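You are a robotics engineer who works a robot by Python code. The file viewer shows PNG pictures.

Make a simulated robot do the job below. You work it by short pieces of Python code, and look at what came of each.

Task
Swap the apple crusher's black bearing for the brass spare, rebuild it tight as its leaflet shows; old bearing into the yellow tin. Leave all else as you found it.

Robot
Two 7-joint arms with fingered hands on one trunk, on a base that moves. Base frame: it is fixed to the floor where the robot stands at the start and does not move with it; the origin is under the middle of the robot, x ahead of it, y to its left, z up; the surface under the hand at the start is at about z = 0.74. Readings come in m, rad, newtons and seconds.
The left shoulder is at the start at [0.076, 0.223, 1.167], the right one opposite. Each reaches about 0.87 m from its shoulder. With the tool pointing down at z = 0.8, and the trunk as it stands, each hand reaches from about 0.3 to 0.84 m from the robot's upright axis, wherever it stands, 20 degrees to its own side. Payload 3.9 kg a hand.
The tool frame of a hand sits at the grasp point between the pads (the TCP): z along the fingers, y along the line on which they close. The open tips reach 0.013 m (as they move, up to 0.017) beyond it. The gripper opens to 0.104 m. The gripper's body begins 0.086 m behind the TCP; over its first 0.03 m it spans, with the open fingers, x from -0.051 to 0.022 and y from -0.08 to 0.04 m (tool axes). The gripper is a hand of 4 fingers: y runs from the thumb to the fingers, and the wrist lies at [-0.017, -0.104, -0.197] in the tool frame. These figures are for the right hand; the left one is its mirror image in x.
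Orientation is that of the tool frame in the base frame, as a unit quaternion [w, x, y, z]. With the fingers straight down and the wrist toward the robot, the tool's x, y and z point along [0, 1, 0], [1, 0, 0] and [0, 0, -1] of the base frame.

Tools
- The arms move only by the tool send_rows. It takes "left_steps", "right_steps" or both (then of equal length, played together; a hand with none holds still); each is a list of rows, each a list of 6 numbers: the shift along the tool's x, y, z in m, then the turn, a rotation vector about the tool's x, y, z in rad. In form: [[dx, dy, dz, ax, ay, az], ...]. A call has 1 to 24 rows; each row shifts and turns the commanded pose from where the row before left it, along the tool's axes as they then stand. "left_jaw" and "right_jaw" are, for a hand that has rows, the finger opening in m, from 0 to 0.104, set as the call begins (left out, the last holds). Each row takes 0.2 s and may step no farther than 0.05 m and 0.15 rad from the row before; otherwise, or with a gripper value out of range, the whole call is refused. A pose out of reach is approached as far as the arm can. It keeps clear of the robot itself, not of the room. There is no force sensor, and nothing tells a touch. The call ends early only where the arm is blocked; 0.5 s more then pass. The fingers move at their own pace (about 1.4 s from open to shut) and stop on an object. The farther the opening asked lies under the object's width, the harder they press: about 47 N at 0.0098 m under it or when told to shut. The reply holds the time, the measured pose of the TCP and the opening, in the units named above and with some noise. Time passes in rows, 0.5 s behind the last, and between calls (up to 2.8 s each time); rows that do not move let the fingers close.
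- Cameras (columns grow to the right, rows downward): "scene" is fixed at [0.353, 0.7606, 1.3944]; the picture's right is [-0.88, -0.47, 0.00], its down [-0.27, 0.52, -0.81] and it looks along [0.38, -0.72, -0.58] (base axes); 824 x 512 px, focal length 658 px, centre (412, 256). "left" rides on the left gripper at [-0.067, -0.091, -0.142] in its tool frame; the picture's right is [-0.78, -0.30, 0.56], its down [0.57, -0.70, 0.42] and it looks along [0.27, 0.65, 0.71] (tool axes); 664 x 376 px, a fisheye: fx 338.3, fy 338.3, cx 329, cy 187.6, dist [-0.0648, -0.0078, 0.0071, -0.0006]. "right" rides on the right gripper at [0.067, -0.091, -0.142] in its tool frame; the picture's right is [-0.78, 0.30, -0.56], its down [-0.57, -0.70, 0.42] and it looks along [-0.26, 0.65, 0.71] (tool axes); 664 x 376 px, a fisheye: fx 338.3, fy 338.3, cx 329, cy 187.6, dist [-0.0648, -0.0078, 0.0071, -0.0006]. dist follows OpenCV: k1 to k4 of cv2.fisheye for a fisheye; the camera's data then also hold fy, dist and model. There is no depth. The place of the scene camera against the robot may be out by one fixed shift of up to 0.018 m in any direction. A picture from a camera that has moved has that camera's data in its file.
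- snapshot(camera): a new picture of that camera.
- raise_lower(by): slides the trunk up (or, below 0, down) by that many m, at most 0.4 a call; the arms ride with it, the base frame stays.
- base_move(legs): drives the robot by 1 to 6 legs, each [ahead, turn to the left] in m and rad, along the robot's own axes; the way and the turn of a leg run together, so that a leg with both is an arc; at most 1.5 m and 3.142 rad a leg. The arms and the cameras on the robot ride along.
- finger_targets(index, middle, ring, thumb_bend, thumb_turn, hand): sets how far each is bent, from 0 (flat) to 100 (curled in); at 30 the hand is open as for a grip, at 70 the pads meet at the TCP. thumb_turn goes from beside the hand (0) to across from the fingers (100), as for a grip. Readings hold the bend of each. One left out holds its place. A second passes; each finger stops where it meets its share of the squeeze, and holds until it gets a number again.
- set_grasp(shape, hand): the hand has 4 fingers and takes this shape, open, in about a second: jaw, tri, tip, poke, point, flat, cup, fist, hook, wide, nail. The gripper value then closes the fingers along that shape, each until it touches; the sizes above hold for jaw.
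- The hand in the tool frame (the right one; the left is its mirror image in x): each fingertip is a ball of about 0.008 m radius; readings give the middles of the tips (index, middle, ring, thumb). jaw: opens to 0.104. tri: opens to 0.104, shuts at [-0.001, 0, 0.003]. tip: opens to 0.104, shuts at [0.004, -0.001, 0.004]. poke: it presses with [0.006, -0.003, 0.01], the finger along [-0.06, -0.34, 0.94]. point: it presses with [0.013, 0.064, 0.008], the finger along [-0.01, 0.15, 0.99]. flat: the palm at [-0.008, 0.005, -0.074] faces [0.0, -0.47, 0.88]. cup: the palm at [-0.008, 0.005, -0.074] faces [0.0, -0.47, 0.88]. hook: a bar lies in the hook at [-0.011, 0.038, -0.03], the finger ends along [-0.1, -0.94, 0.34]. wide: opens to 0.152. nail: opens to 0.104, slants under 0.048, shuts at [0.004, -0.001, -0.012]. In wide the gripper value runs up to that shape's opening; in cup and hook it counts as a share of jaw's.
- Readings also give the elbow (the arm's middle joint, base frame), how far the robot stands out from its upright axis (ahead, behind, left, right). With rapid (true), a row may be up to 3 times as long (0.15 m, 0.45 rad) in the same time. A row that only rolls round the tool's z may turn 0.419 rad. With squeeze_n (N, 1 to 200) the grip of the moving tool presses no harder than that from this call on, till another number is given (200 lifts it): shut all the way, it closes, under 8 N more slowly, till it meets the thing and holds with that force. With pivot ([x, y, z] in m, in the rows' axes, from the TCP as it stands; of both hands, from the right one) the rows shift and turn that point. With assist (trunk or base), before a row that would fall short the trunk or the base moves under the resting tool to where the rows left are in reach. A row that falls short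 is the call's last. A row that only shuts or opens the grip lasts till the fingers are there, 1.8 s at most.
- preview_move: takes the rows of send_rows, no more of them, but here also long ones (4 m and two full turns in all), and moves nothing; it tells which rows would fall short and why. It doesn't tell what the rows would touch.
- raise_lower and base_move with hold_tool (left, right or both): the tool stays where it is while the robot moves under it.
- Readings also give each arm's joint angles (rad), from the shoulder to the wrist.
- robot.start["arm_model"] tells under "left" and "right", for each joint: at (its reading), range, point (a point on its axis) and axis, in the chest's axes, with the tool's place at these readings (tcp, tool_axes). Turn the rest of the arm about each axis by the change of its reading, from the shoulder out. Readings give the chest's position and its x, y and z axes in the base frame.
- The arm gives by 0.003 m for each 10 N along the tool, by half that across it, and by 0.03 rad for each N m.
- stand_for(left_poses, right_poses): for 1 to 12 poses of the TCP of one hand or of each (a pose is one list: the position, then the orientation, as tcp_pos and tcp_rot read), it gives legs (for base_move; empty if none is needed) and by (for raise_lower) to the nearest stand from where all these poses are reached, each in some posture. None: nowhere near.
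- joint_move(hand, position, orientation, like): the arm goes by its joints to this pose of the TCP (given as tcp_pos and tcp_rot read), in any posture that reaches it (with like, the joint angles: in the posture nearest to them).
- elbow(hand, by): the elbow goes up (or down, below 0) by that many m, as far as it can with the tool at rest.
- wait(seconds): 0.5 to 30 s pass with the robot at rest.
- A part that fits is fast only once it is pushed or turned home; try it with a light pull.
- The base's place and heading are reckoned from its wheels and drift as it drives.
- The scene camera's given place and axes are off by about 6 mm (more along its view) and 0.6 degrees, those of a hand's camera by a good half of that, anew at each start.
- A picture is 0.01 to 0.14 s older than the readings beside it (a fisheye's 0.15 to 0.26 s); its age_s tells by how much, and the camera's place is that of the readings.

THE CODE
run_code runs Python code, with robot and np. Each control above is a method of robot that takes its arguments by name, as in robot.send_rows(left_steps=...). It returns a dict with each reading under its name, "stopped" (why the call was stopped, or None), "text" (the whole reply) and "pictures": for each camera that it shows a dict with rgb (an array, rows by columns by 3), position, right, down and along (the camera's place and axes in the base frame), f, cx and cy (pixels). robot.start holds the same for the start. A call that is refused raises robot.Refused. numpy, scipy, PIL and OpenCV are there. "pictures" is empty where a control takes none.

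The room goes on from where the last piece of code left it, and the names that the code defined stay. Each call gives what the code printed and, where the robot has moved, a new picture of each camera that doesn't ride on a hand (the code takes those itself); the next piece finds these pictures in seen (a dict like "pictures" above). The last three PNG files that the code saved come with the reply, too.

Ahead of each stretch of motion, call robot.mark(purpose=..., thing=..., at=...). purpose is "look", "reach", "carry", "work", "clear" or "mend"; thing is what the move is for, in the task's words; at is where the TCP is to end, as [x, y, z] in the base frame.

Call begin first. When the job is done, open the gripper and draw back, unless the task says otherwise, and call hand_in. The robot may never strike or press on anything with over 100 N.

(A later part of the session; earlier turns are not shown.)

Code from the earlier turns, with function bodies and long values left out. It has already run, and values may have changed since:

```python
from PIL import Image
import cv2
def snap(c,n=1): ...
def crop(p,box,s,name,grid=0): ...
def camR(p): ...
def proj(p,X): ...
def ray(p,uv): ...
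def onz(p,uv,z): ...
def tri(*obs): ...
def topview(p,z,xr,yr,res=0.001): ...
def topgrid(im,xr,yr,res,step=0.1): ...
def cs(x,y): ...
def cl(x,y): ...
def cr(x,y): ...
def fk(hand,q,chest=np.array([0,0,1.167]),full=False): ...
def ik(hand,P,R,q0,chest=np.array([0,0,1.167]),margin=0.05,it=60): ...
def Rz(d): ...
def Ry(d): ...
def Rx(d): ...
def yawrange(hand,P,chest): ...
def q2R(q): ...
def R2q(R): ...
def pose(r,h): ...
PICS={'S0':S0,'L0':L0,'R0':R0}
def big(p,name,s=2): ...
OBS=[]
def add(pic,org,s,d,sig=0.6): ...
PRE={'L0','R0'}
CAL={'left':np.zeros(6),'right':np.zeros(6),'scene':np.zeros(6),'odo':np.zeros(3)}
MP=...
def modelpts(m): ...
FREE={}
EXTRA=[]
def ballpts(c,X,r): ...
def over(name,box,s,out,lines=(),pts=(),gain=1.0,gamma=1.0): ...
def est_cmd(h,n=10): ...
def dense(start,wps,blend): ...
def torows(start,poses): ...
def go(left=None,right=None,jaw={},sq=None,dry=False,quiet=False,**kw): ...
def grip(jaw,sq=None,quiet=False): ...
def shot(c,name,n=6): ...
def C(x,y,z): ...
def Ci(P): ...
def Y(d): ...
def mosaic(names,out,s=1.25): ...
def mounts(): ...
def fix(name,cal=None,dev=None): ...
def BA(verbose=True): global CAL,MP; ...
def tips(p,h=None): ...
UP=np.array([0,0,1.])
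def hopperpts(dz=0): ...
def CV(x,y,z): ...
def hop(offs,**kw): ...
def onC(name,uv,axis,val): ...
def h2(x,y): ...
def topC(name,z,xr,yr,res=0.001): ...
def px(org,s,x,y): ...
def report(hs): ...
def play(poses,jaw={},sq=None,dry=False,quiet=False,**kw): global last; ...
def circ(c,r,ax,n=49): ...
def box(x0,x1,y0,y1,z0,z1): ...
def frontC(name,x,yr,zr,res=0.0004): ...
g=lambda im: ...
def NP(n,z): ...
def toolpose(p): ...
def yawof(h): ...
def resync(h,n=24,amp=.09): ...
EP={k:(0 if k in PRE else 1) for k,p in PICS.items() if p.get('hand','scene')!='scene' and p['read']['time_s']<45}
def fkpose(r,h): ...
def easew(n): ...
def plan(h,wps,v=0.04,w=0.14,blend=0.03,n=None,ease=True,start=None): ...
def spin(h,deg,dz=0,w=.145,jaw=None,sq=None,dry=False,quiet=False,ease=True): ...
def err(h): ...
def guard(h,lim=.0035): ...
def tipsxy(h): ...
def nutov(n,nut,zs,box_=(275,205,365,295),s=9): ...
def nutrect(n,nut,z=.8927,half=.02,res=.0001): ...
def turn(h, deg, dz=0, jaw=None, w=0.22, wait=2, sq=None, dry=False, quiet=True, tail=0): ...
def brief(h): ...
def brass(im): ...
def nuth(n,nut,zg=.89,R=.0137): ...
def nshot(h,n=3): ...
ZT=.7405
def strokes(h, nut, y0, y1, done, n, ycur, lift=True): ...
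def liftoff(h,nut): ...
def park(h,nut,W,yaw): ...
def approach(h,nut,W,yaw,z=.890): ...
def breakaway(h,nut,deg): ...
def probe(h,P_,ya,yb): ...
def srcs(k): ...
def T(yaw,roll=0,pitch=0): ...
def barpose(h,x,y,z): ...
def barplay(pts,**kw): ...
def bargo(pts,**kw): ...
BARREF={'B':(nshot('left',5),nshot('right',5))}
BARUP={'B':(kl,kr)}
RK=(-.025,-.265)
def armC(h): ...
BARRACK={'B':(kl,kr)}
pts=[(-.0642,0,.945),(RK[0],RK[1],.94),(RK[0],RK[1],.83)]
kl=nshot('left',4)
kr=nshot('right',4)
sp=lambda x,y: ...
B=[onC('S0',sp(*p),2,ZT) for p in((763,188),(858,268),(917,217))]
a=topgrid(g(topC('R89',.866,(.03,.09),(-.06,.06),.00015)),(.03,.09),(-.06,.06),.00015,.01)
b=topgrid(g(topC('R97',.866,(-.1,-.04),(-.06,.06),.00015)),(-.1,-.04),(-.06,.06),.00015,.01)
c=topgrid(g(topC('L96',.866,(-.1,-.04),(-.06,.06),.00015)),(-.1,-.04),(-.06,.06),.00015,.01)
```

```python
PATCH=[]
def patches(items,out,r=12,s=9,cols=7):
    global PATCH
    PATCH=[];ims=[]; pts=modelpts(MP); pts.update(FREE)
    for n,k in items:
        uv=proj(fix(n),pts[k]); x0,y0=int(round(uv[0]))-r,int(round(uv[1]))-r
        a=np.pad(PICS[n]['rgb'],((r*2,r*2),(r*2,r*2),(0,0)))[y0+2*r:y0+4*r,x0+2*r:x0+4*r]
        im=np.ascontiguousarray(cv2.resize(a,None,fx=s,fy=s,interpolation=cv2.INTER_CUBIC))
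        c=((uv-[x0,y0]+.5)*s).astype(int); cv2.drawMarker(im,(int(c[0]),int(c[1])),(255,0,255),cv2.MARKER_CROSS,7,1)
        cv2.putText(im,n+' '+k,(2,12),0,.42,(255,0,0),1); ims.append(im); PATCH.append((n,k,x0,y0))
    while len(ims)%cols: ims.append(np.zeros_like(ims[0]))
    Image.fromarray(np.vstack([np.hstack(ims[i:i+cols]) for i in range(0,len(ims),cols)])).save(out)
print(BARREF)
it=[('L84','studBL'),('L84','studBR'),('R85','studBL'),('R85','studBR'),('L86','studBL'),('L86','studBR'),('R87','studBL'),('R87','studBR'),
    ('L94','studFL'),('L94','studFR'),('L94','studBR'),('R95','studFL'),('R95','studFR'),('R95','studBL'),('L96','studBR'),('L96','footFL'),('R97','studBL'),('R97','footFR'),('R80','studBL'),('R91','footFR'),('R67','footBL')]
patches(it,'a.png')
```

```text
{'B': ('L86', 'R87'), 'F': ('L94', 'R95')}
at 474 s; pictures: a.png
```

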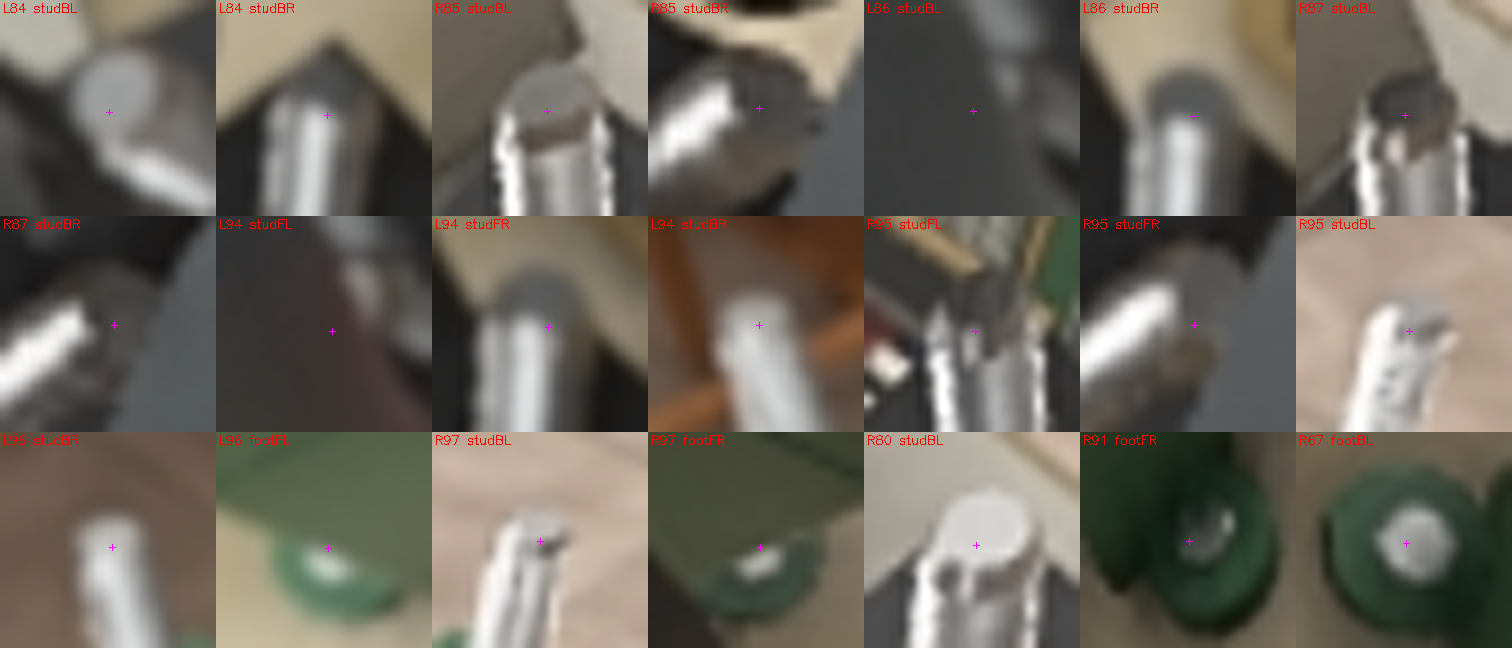

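```python
def addp(pic,k,uv,sig=.6):
    OBS[:]=[o for o in OBS if not(o[0]==pic and o[1]==k)]; OBS.append((pic,k,np.array(uv,float),sig))
picks={0:(116,93),1:(329,80),2:(553,92),3:(772,97),5:(1189,92),6:(1410,96),7:(127,308),9:(539,291),10:(754,312),12:(1213,287),13:(1420,309),14:(109,530),16:(542,524),18:(987,527),19:(1205,530),20:(1418,541)}
for i,(X,Y_) in picks.items():
    n,k,x0,y0=PATCH[i]; addp(n,k.replace('stud','top'),((X-216*(i%7))/9+x0-.5,(Y_-216*(i//7))/9+y0-.5),.8)
for n,nut,(u,v) in[('R45','BR',(208,198)),('R57','FL',(190,195)),('R67','BL',(229,191)),('R46','BR',(207,217)),('R47','BR',(187,197)),('R26','FR',(188,199)),('R27','FR',(203,203)),('R28','FR',(200,187)),('R31','FR',(211,190)),('R12','FR',(223,195)),('R22','FR',(218,186))]:
    c=Ci(NP(nut,.8927)); addp(n,'top'+nut,proj(fix(n),C(c[0]+.02-v*1e-4,c[1]+.02-u*1e-4,.8927)),.8)
MP['tz']=.8945
_mp0=modelpts
def modelpts(m):
    d=_mp0(m)
    for n in('FL','FR','BL','BR'): d['top'+n]=d['stud'+n]*[1,1,0]+[0,0,m['tz']]
    return d
EP1={k for k,e in EP.items() if e==1}; MP.update(ox=0.,oy=0.,oa=0.)
_fix0=fix; CURM=[None]
def fix(name,cal=None,dev=None):
    d=_fix0(name,cal,dev)
    if name in EP1 or name in PRE:
        m=CURM[0] or MP; Q=Rz(np.degrees(m['oa'])); c=np.array([.723,-.034,0]); R=camR(d)@Q.T
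        d.update(position=Q@(d['position']-c)+c+[m['ox'],m['oy'],0],right=R[0],down=R[1],along=R[2])
    return d
_mp1=modelpts
def modelpts(m): CURM[0]=m; return _mp1(m)
EXTRA[:]=[lambda pts,m,cal:np.array([m['ox']/.002,m['oy']/.002,m['oa']/.004])]
MP0=dict(MP); CAL0={k:v.copy() for k,v in CAL.items()}
import io,contextlib
buf=io.StringIO()
with contextlib.redirect_stdout(buf): BA()
CURM[0]=None
print('\n'.join(buf.getvalue().split('\n')[:5])); print([l for l in buf.getvalue().split('\n')[5:] if "('" in l])
```

```text
left [ 0.0017 -0.0024 -0.0049  0.0046 -0.0028  0.001 ] [0.0009 0.001  0.0013 0.0018 0.0017 0.0017]
right [-0.001  -0.0022  0.0015 -0.0047 -0.0072 -0.0026] [0.0009 0.0008 0.0012 0.0017 0.0016 0.0014]
scene [ 0.0179 -0.0023 -0.0085  0.0005 -0.0005  0.012 ] [0.0033 0.003  0.0028 0.0028 0.0033 0.0023]
odo [-0.002   0.0015 -0.0006] [0.0008 0.0016 0.0023]
cx=0.7235(0.2) cy=-0.0340(0.3) psi=-0.1009(1.6) sa=0.0640(0.1) sb=0.0859(0.2) sz=0.8944(1.7) fa=0.0641(0.2) fb=0.1072(0.3) fz=0.7465(1.8) hx=-0.0003(0.3) hy=-0.0002(0.2) so=0.0442(0.2) si=0.0357(0.2) sl=0.0917(0.2) st=0.9899(1.7) ew=0.0647(0.2) eo=0.0698(0.2) ei=0.0616(0.2) et=0.9898(1.7) tz=0.8958(1.6) ox=0.0006(0.4) oy=-0.0002(0.4) oa=-0.0001(1.8)
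["R57 1 rms 1.58 [ 0.1 -0.9  0.6  0.  -0.  -0. ] [('topFL', [1.6, -0.2])]"]
at 474 s; pictures: none, as the robot has not moved
```

```python
ZW=.8697; ZA=.8627; YR=-.0268
RR=T(0,0,-1.5); RG=C(-.0005,YR,.881)
robot.mark(purpose='reach',thing='right roller of the apple crusher',at=list(RG))
WL=[barpose('left',*RK,.94),(C(-.07,0,.965),T(0,-4)),(C(-.085,.15,.96),Y(0))]
WR=[barpose('right',*RK,.94),(C(-.015,-.17,.955),T(0,4)),(RG+.055*UP,RR)]
assert go(WL,WR,dry=True,blend=.04)
go(WL,WR,blend=.04,quiet=True)
last=robot.set_grasp(shape='wide',hand='right'); resync('right',14); resync('left',12); brief('right'); print(last['right_fingertips'])
kr=nshot('right',5); kl=nshot('left',4); print(kr,kl)
def rollerlines(o=(0,0,0)):
    o=np.array(o); return [circ(o+(x,YR,ZA),r,0) for x,r in((-.049,.025),(.049,.025),(-.080,.026),(-.091,.026),(-.108,.055),(-.118,.055))]
Image.fromarray(np.hstack([over(n,b,2,None,rollerlines(),gamma=.7) for n,b in((kl,(300,0,664,376)),(kr,(60,0,460,376)))])).save('a.png')
```

```text
14 rows: ok
resync right 14 [ 0.5 -0.2  1.7] [-0.04  0.11 -0.02] res 0.00023
resync left 12 [ 0.5 -0.3 -0.3] [-0.06  0.02 -0.06] res 0.00021
right t 477.8 yaw -0 z 0.9377 err [-1.1 -0.8 -2.3] dyaw 0.06 open 0.1438 [[14.7, 82.2, -14.0], [-10.9, 82.4, -12.0], [-0.1, -82.0, -10.5]]
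[[0.0147, 0.0822, -0.014], [-0.0109, 0.0824, -0.012], [-0.0362, 0.0734, -0.0107], [-0.0001, -0.082, -0.0105]]
R100 L101
at 478 s; pictures: scene, a.png
```

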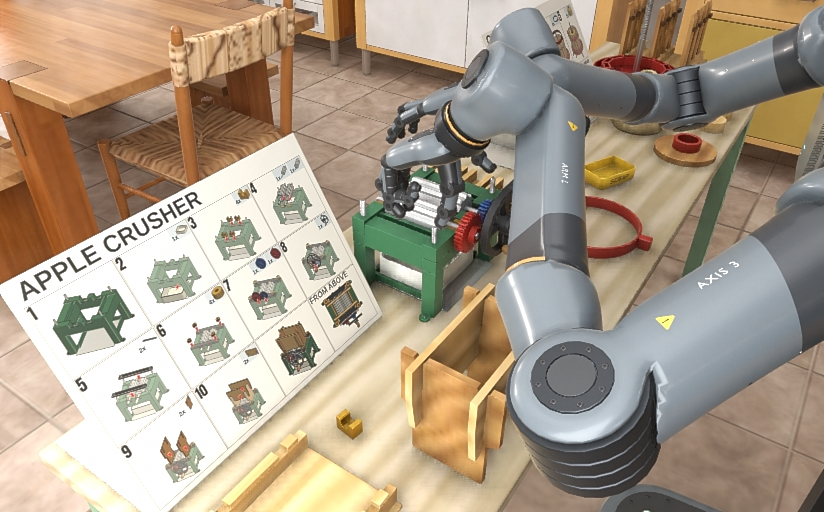

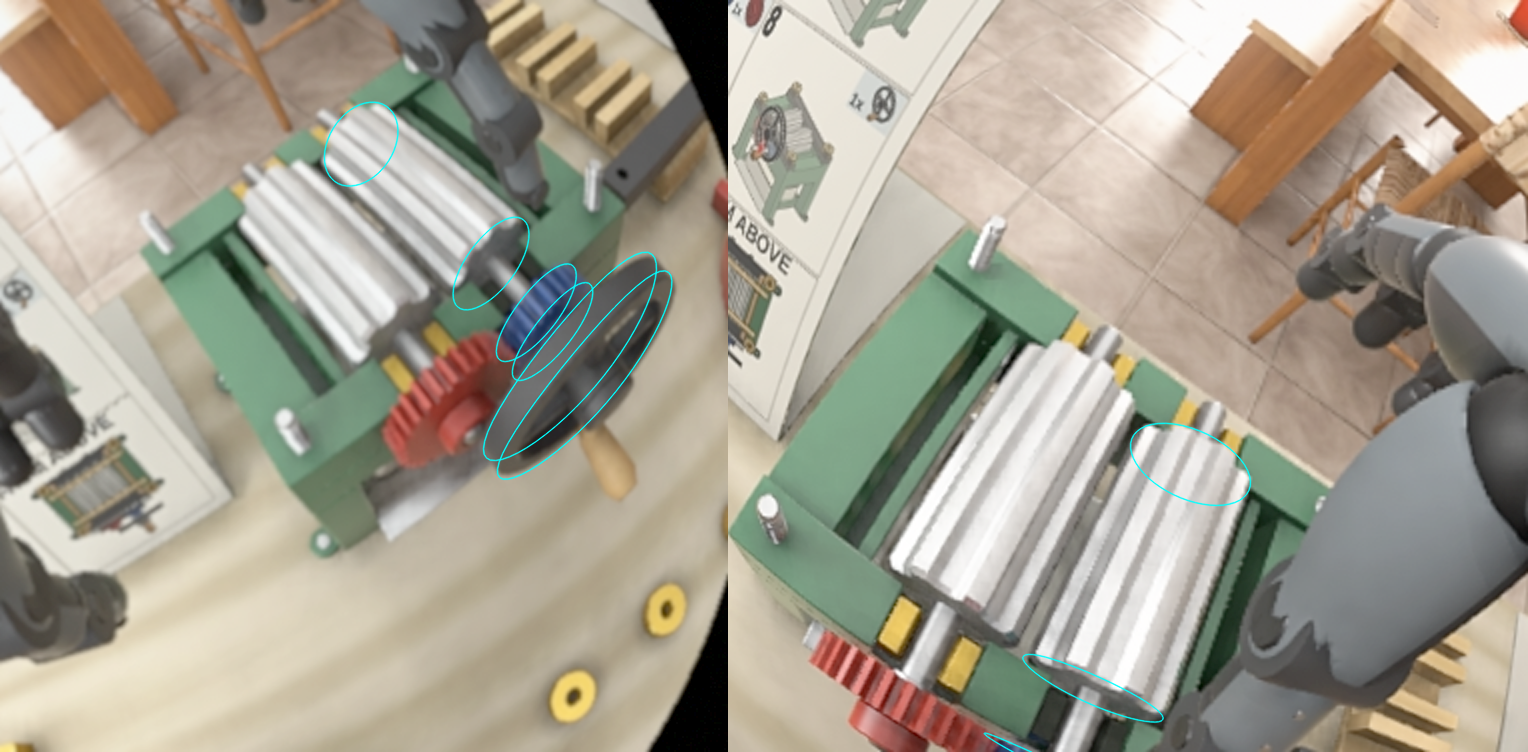

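```python
play({'right':[(RG+d*UP,RR) for d in(.052,.043,.03,.017,.007,.002,0,0)]},jaw={'right':.114},quiet=True); brief('right'); guard('right',.003); k0=nshot('right',4)
grip({'right':.082},sq=200,quiet=True); brief('right'); print(last['right_fingertips'],last['right_bend']); guard('right')
kr=nshot('right',5); kl=nshot('left',4); print(k0,kr,kl); ROLL0=(kl,kr)
Image.fromarray(np.hstack([over(kl,(420,20,664,260),3,None,rollerlines(),gamma=.7),over(kr,(150,136,430,376),3,None,rollerlines(),gamma=.7)])).save('a.png')
```

```text
right t 480.0 yaw -0 z 0.8810 err [ 0.6 -0.7 -2.1] dyaw -0.05 open 0.1131 [[13.7, 62.8, -0.3], [-10.4, 65.5, 0.0], [0.6, -64.0, -1.8]]
right t 481.3 yaw -0 z 0.8810 err [-0.5  0.4 -0.1] dyaw -0.31 open 0.0927 [[11.8, 56.9, 3.4], [-11.0, 56.8, 4.3], [-2.3, -55.7, 1.8]]
[[0.0118, 0.0569, 0.0034], [-0.011, 0.0568, 0.0043], [-0.0334, 0.0479, 0.0002], [-0.0023, -0.0557, 0.0018]] [33.0, 33.0, 39.0, 30.0, 99.0]
R102 R103 L104
at 481 s; pictures: scene, a.png
```

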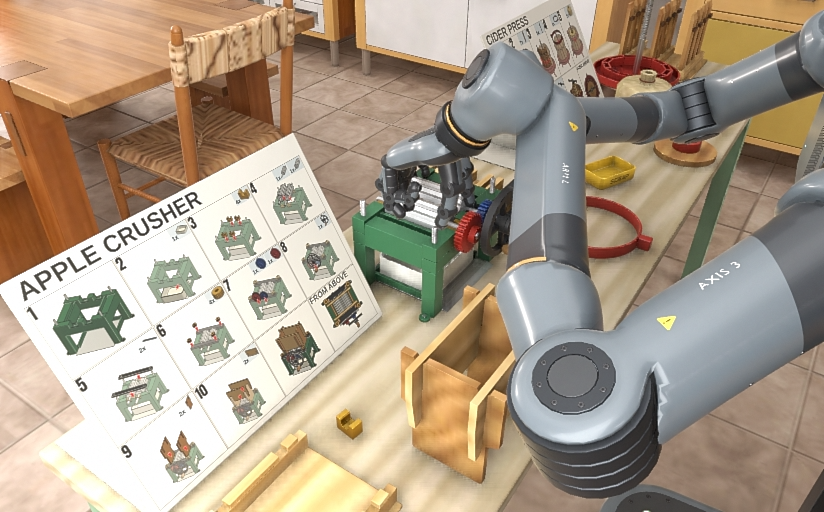

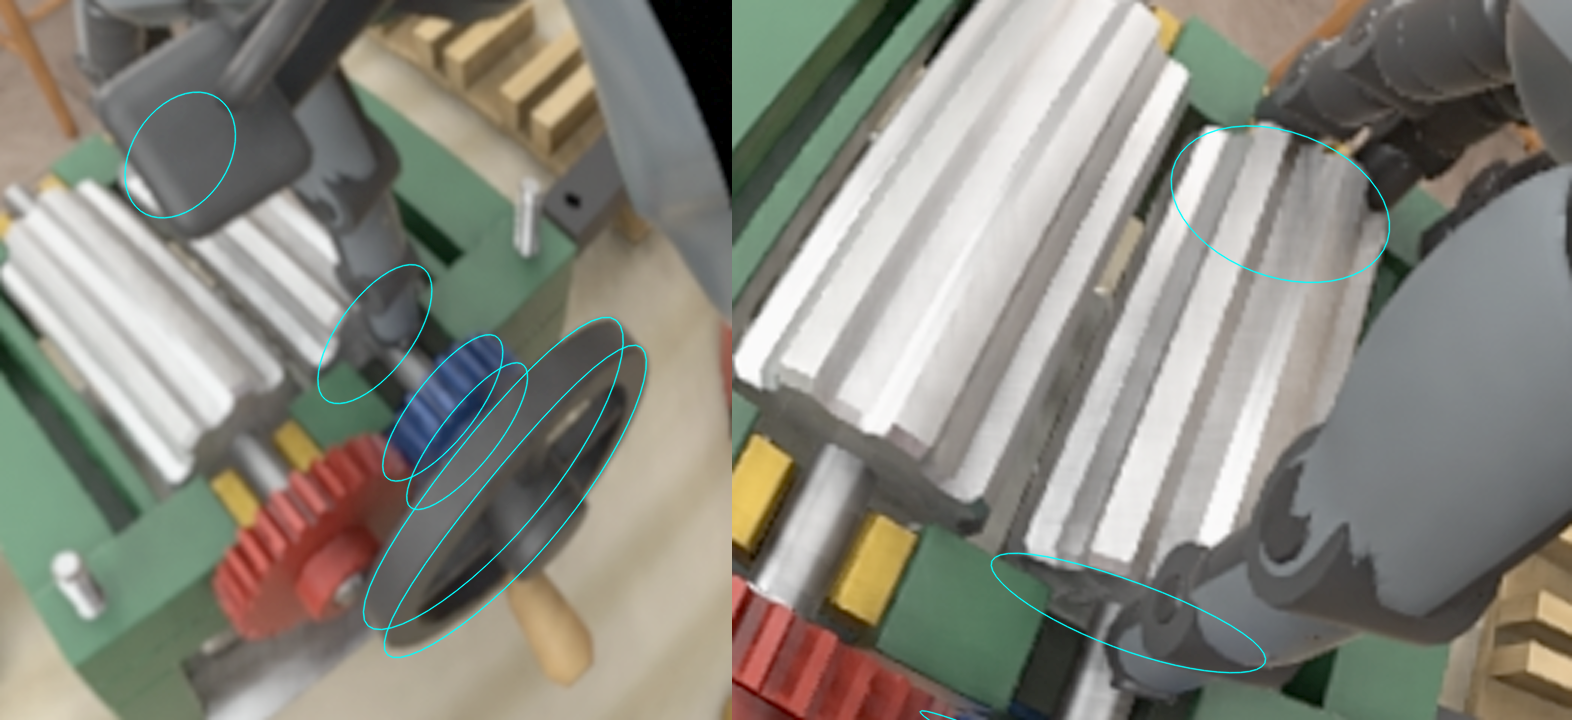

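```python
robot.mark(purpose='carry',thing='right roller of the apple crusher',at=list(C(0,-.25,.94)))
play({'right':[(RG+d*UP,RR) for d in(.001,.003,.005,.007,.008,.008)]}); print(last['right_fingertips'])
kr=nshot('right',5); kl=nshot('left',4); print(kr,kl)
Image.fromarray(np.hstack([over(kl,(420,20,664,260),3,None,rollerlines((0,0,.008)),gamma=.7),over(kr,(150,136,430,376),3,None,rollerlines((0,0,.008)),gamma=.7)])).save('a.png')
```

```text
right t 482.8 C [-0.0005 -0.0268  0.889 ] err [-2.   2.1 -4.6] fk [-1.2 -0.2 -4.9] deg [-0.25 -0.11  0.03] [-0.37 -0.16 -0.15] open 0.0987 [33.0, 33.0, 40.0, 30.0, 99.0] q [0.667, 0.538, -0.855, 1.874, 0.25, -1.553, 1.155] cz 1.1666
[[0.0123, 0.0557, 0.0036], [-0.0111, 0.056, 0.0031], [-0.0333, 0.0456, -0.0001], [-0.0009, -0.0555, 0.0031]]
R105 L106
at 483 s; pictures: scene, a.png
```

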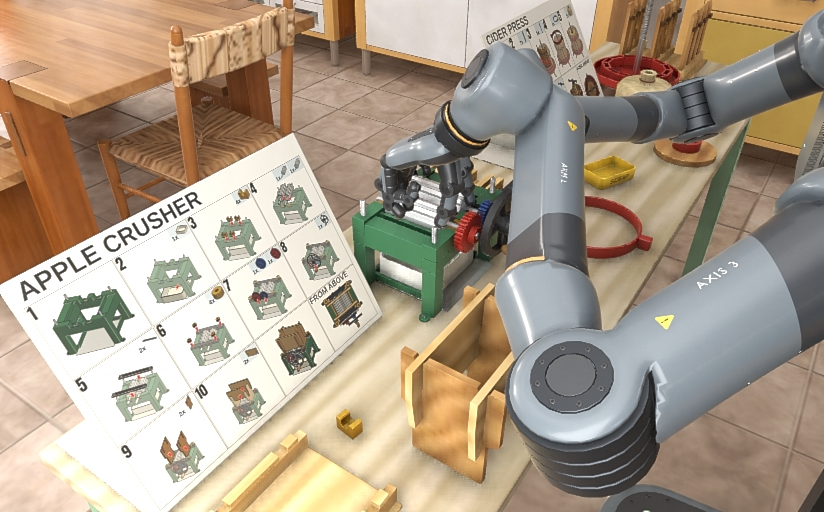

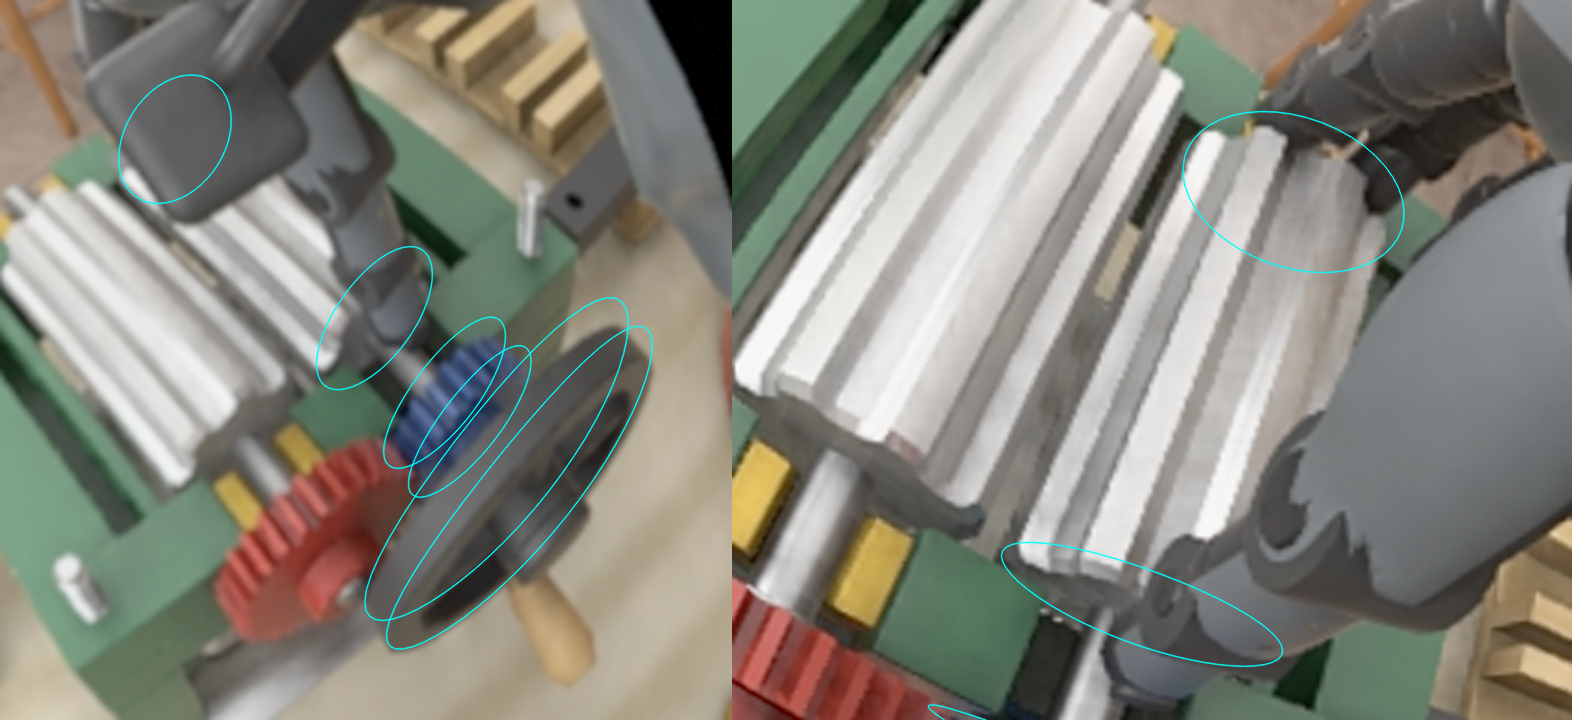

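```python
play({'right':[(RG+d*UP,RR) for d in(.010,.012,.014,.014)]}); print(last['right_fingertips'])
kr=nshot('right',5); kl=nshot('left',4); print(kr,kl)
Image.fromarray(np.hstack([over(kl,(420,20,664,260),3,None,rollerlines((0,0,0)),gamma=.7),over(kr,(150,136,430,376),3,None,rollerlines((0,0,.008)),gamma=.7)])).save('a.png')
```

```text
right t 483.9 C [-0.0005 -0.0268  0.895 ] err [-1.1  0.7 -4.2] fk [-1.9  0.  -4.1] deg [-0.33 -0.03 -0.06] [-0.33  0.09  0.03] open 0.0977 [34.0, 34.0, 40.0, 30.0, 98.0] q [0.675, 0.538, -0.845, 1.883, 0.264, -1.569, 1.147] cz 1.1666
[[0.0117, 0.0554, 0.0045], [-0.0111, 0.0549, 0.004], [-0.0333, 0.0456, -0.0001], [0.0005, -0.0542, 0.0035]]
R107 L108
at 484 s; pictures: scene, a.png
```

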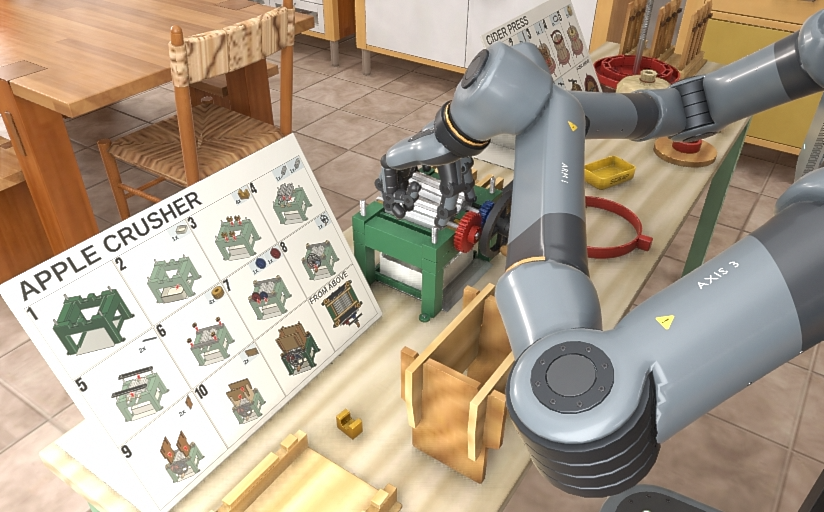

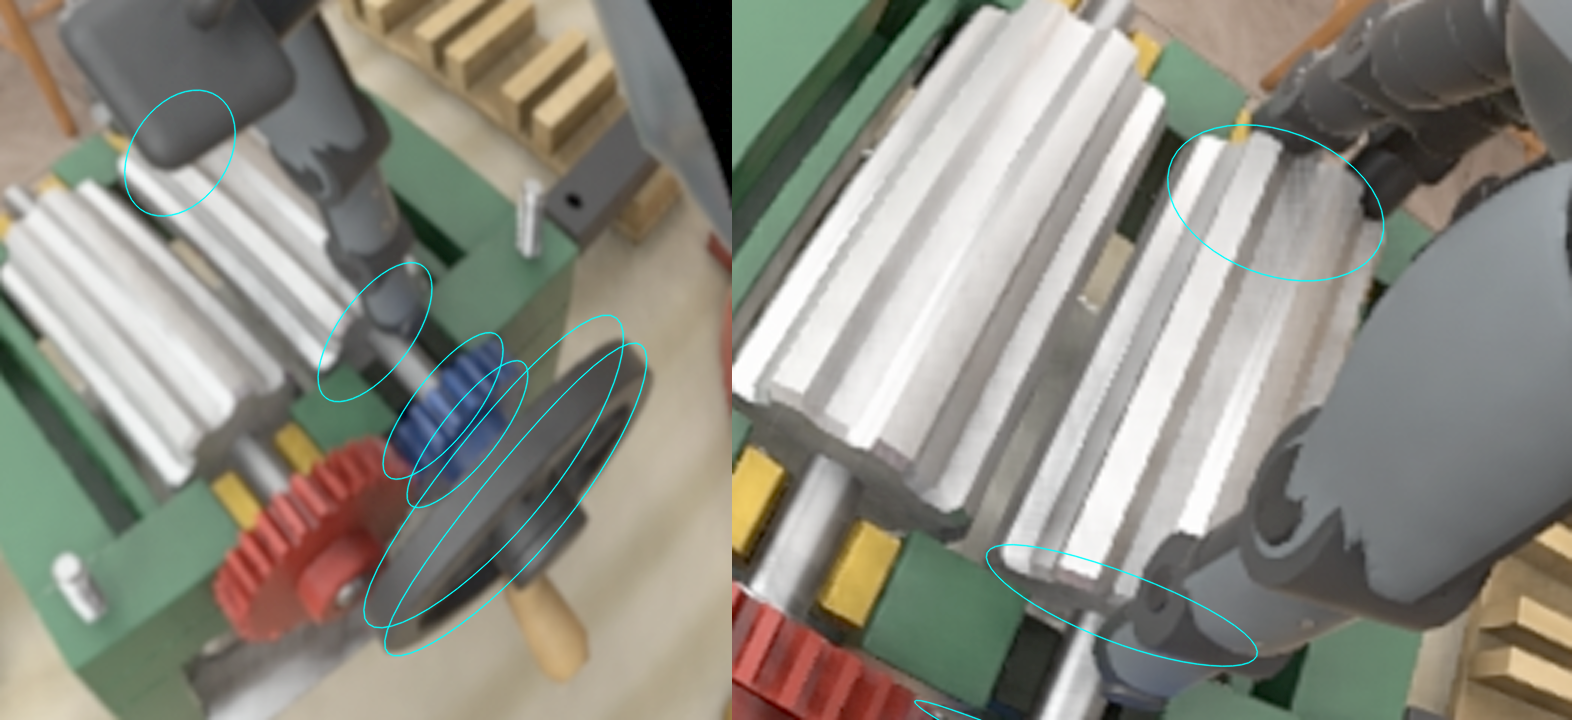

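```python
robot.mark(purpose='mend',thing='right roller of the apple crusher',at=list(RG))
play({'right':[(RG+d*UP,RR) for d in(.012,.009,.006,.003,.002,.002)]}); print(last['right_fingertips'])
grip({'right':.114},quiet=True); brief('right')
kr=nshot('right',5); kl=nshot('left',4); print(kr,kl)
Image.fromarray(np.hstack([over(kl,(420,20,664,260),3,None,rollerlines((0,0,0)),gamma=.7),over(kr,(150,136,430,376),3,None,rollerlines((0,0,0)),gamma=.7)])).save('a.png')
```

```text
right t 485.2 C [-0.0005 -0.0268  0.883 ] err [-0.4  0.4  4.7] fk [-0.3  1.4  4.6] deg [0.6  0.82 0.11] [0.49 0.99 0.07] open 0.0978 [34.0, 34.0, 40.0, 30.0, 99.0] q [0.682, 0.541, -0.845, 1.871, 0.291, -1.557, 1.152] cz 1.1663
[[0.0125, 0.0534, 0.0041], [-0.0107, 0.0553, 0.0039], [-0.0333, 0.0456, -0.0001], [-0.0009, -0.0561, 0.0017]]
right t 486.7 yaw -0 z 0.8830 err [-1.3  0.3 -2.2] dyaw -0.01 open 0.1159 [[12.5, 64.6, -1.4], [-11.1, 65.1, 0.6], [0.5, -64.8, -2.2]]
R109 L110
at 487 s; pictures: scene, a.png
```

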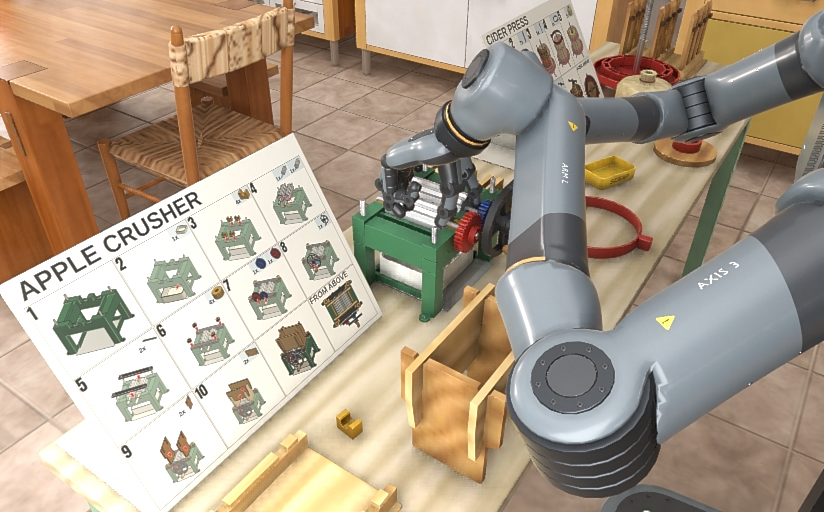

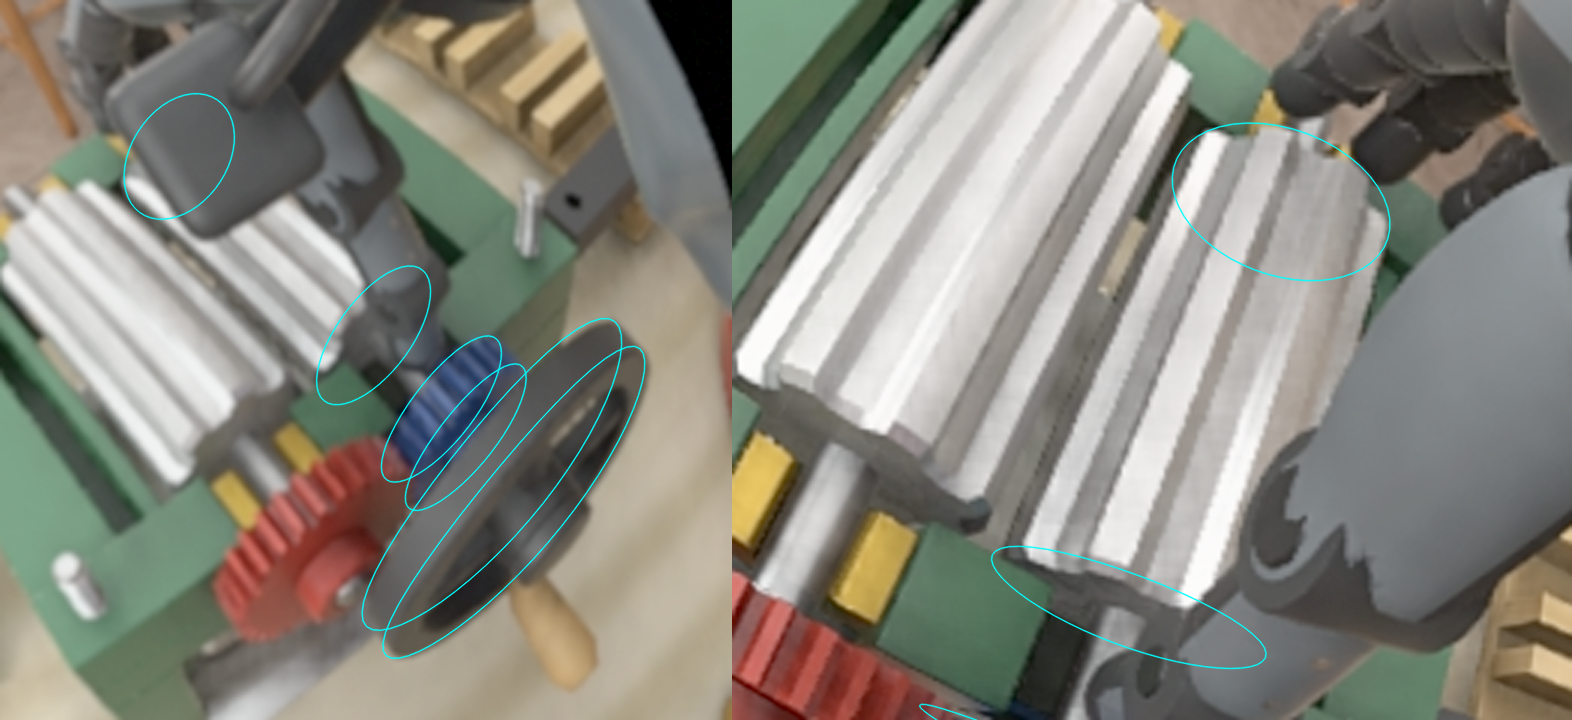

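```python
kr=nshot('right',6); kl=nshot('left',6); shot('scene','S200',8)
print(kr,kl)
Image.fromarray(cv2.resize(PICS[kr]['rgb'],None,fx=2,fy=2,interpolation=cv2.INTER_CUBIC)).save('a.png')
Image.fromarray(cv2.resize(PICS[kl]['rgb'],None,fx=2,fy=2,interpolation=cv2.INTER_CUBIC)).save('b.png')
Image.fromarray(cv2.resize(PICS['S200']['rgb'],None,fx=2,fy=2,interpolation=cv2.INTER_CUBIC)).save('c.png')
print(list(PICS.keys()))
print(last['text'])
```

```text
R111 L112
['S0', 'L0', 'R0', 'L1', 'R1', 'S1', 'L2', 'R2', 'L3', 'R3', 'S3', 'L4', 'R4', 'S4', 'L5', 'R5', 'S5', 'L6', 'R6', 'S6', 'L7', 'R7', 'S7', 'L8', 'R8', 'S8', 'L9', 'R9', 'S9', 'L10', 'R10', 'S10', 'R11', 'R12', 'R13', 'R14', 'R15', 'R16', 'R17', 'R18', 'S18', 'L18', 'R19', 'R20', 'R21', 'R22', 'R23', 'R24', 'S24', 'R25', 'R26', 'R27', 'R28', 'R29', 'R30', 'R31', 'R32', 'R33', 'R34', 'R35', 'R36', 'R37', 'R38', 'R39', 'R40', 'R41', 'R42', 'R43', 'R44', 'R45', 'R46', 'R47', 'R48', 'R49', 'R50', 'R51', 'R52', 'R53', 'R54', 'R55', 'R56', 'R57', 'R58', 'R59', 'R60', 'R61', 'R62', 'R63', 'R64', 'R65', 'R66', 'R67', 'R68', 'R69', 'R70', 'R71', 'R72', 'R73', 'R74', 'R75', 'R76', 'R77', 'R78', 'R79', 'R80', 'R81', 'R82', 'R83', 'L84', 'R85', 'L86', 'R87', 'L88', 'R89', 'L90', 'R91', 'L92', 'R93', 'L94', 'R95', 'L96', 'R97', 'L98', 'R99', 'S100', 'R100', 'L101', 'R102', 'R103', 'L104', 'R105', 'L106', 'R107', 'L108', 'R109', 'L110', 'R111', 'L112', 'S200']
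time_s: 486.7
left_tcp_pos: [0.6554, 0.1243, 0.9601]
left_tcp_rot: [0.001, 0.742, 0.67, -0.002]
left_opening: 0.0394
left_shape: tri
left_bend: [56.0, 56.0, 95.0, 54.0, 100.0]
left_fingertips: [[-0.0084, 0.0273, 0.003], [0.0113, 0.0266, 0.0038], [0.03, -0.0064, -0.0543], [-0.0002, -0.0287, 0.0041]]
left_joint angles: [0.658, 0.998, -0.737, 2.3, 0.66, -1.497, 1.087]
left_elbow: [0.3706, 0.4352, 1.0574]
right_tcp_pos: [0.7183, -0.0599, 0.88]
right_tcp_rot: [0.011, 0.742, 0.67, 0.011]
right_opening: 0.1159
right_shape: wide
right_bend: [28.0, 27.0, 27.0, 15.0, 97.0]
right_fingertips: [[0.0125, 0.0646, -0.0014], [-0.0111, 0.0651, 0.0006], [-0.0348, 0.0649, -0.0019], [0.0005, -0.0648, -0.0022]]
right_joint angles: [0.667, 0.548, -0.864, 1.874, 0.255, -1.536, 1.166]
right_elbow: [0.4017, -0.3316, 0.9837]
right joints allow a turn about the tool's z of: [0.698, -4.014]
trunk travel left (down, up): [-0.619, 0.321]
robot x, y, heading: [0.1278, 0.0014, 0.001]
stands out: [0.672, 0.235, 0.509, 0.403]
chest position: [0.1281, 0.0016, 1.1667]
chest axes: [[1.0, -0.0023, -0.0002], [0.0023, 1.0, 0.0], [0.0002, 0.0, 1.0]]
at 487 s; pictures: a.png, b.png, c.png
```

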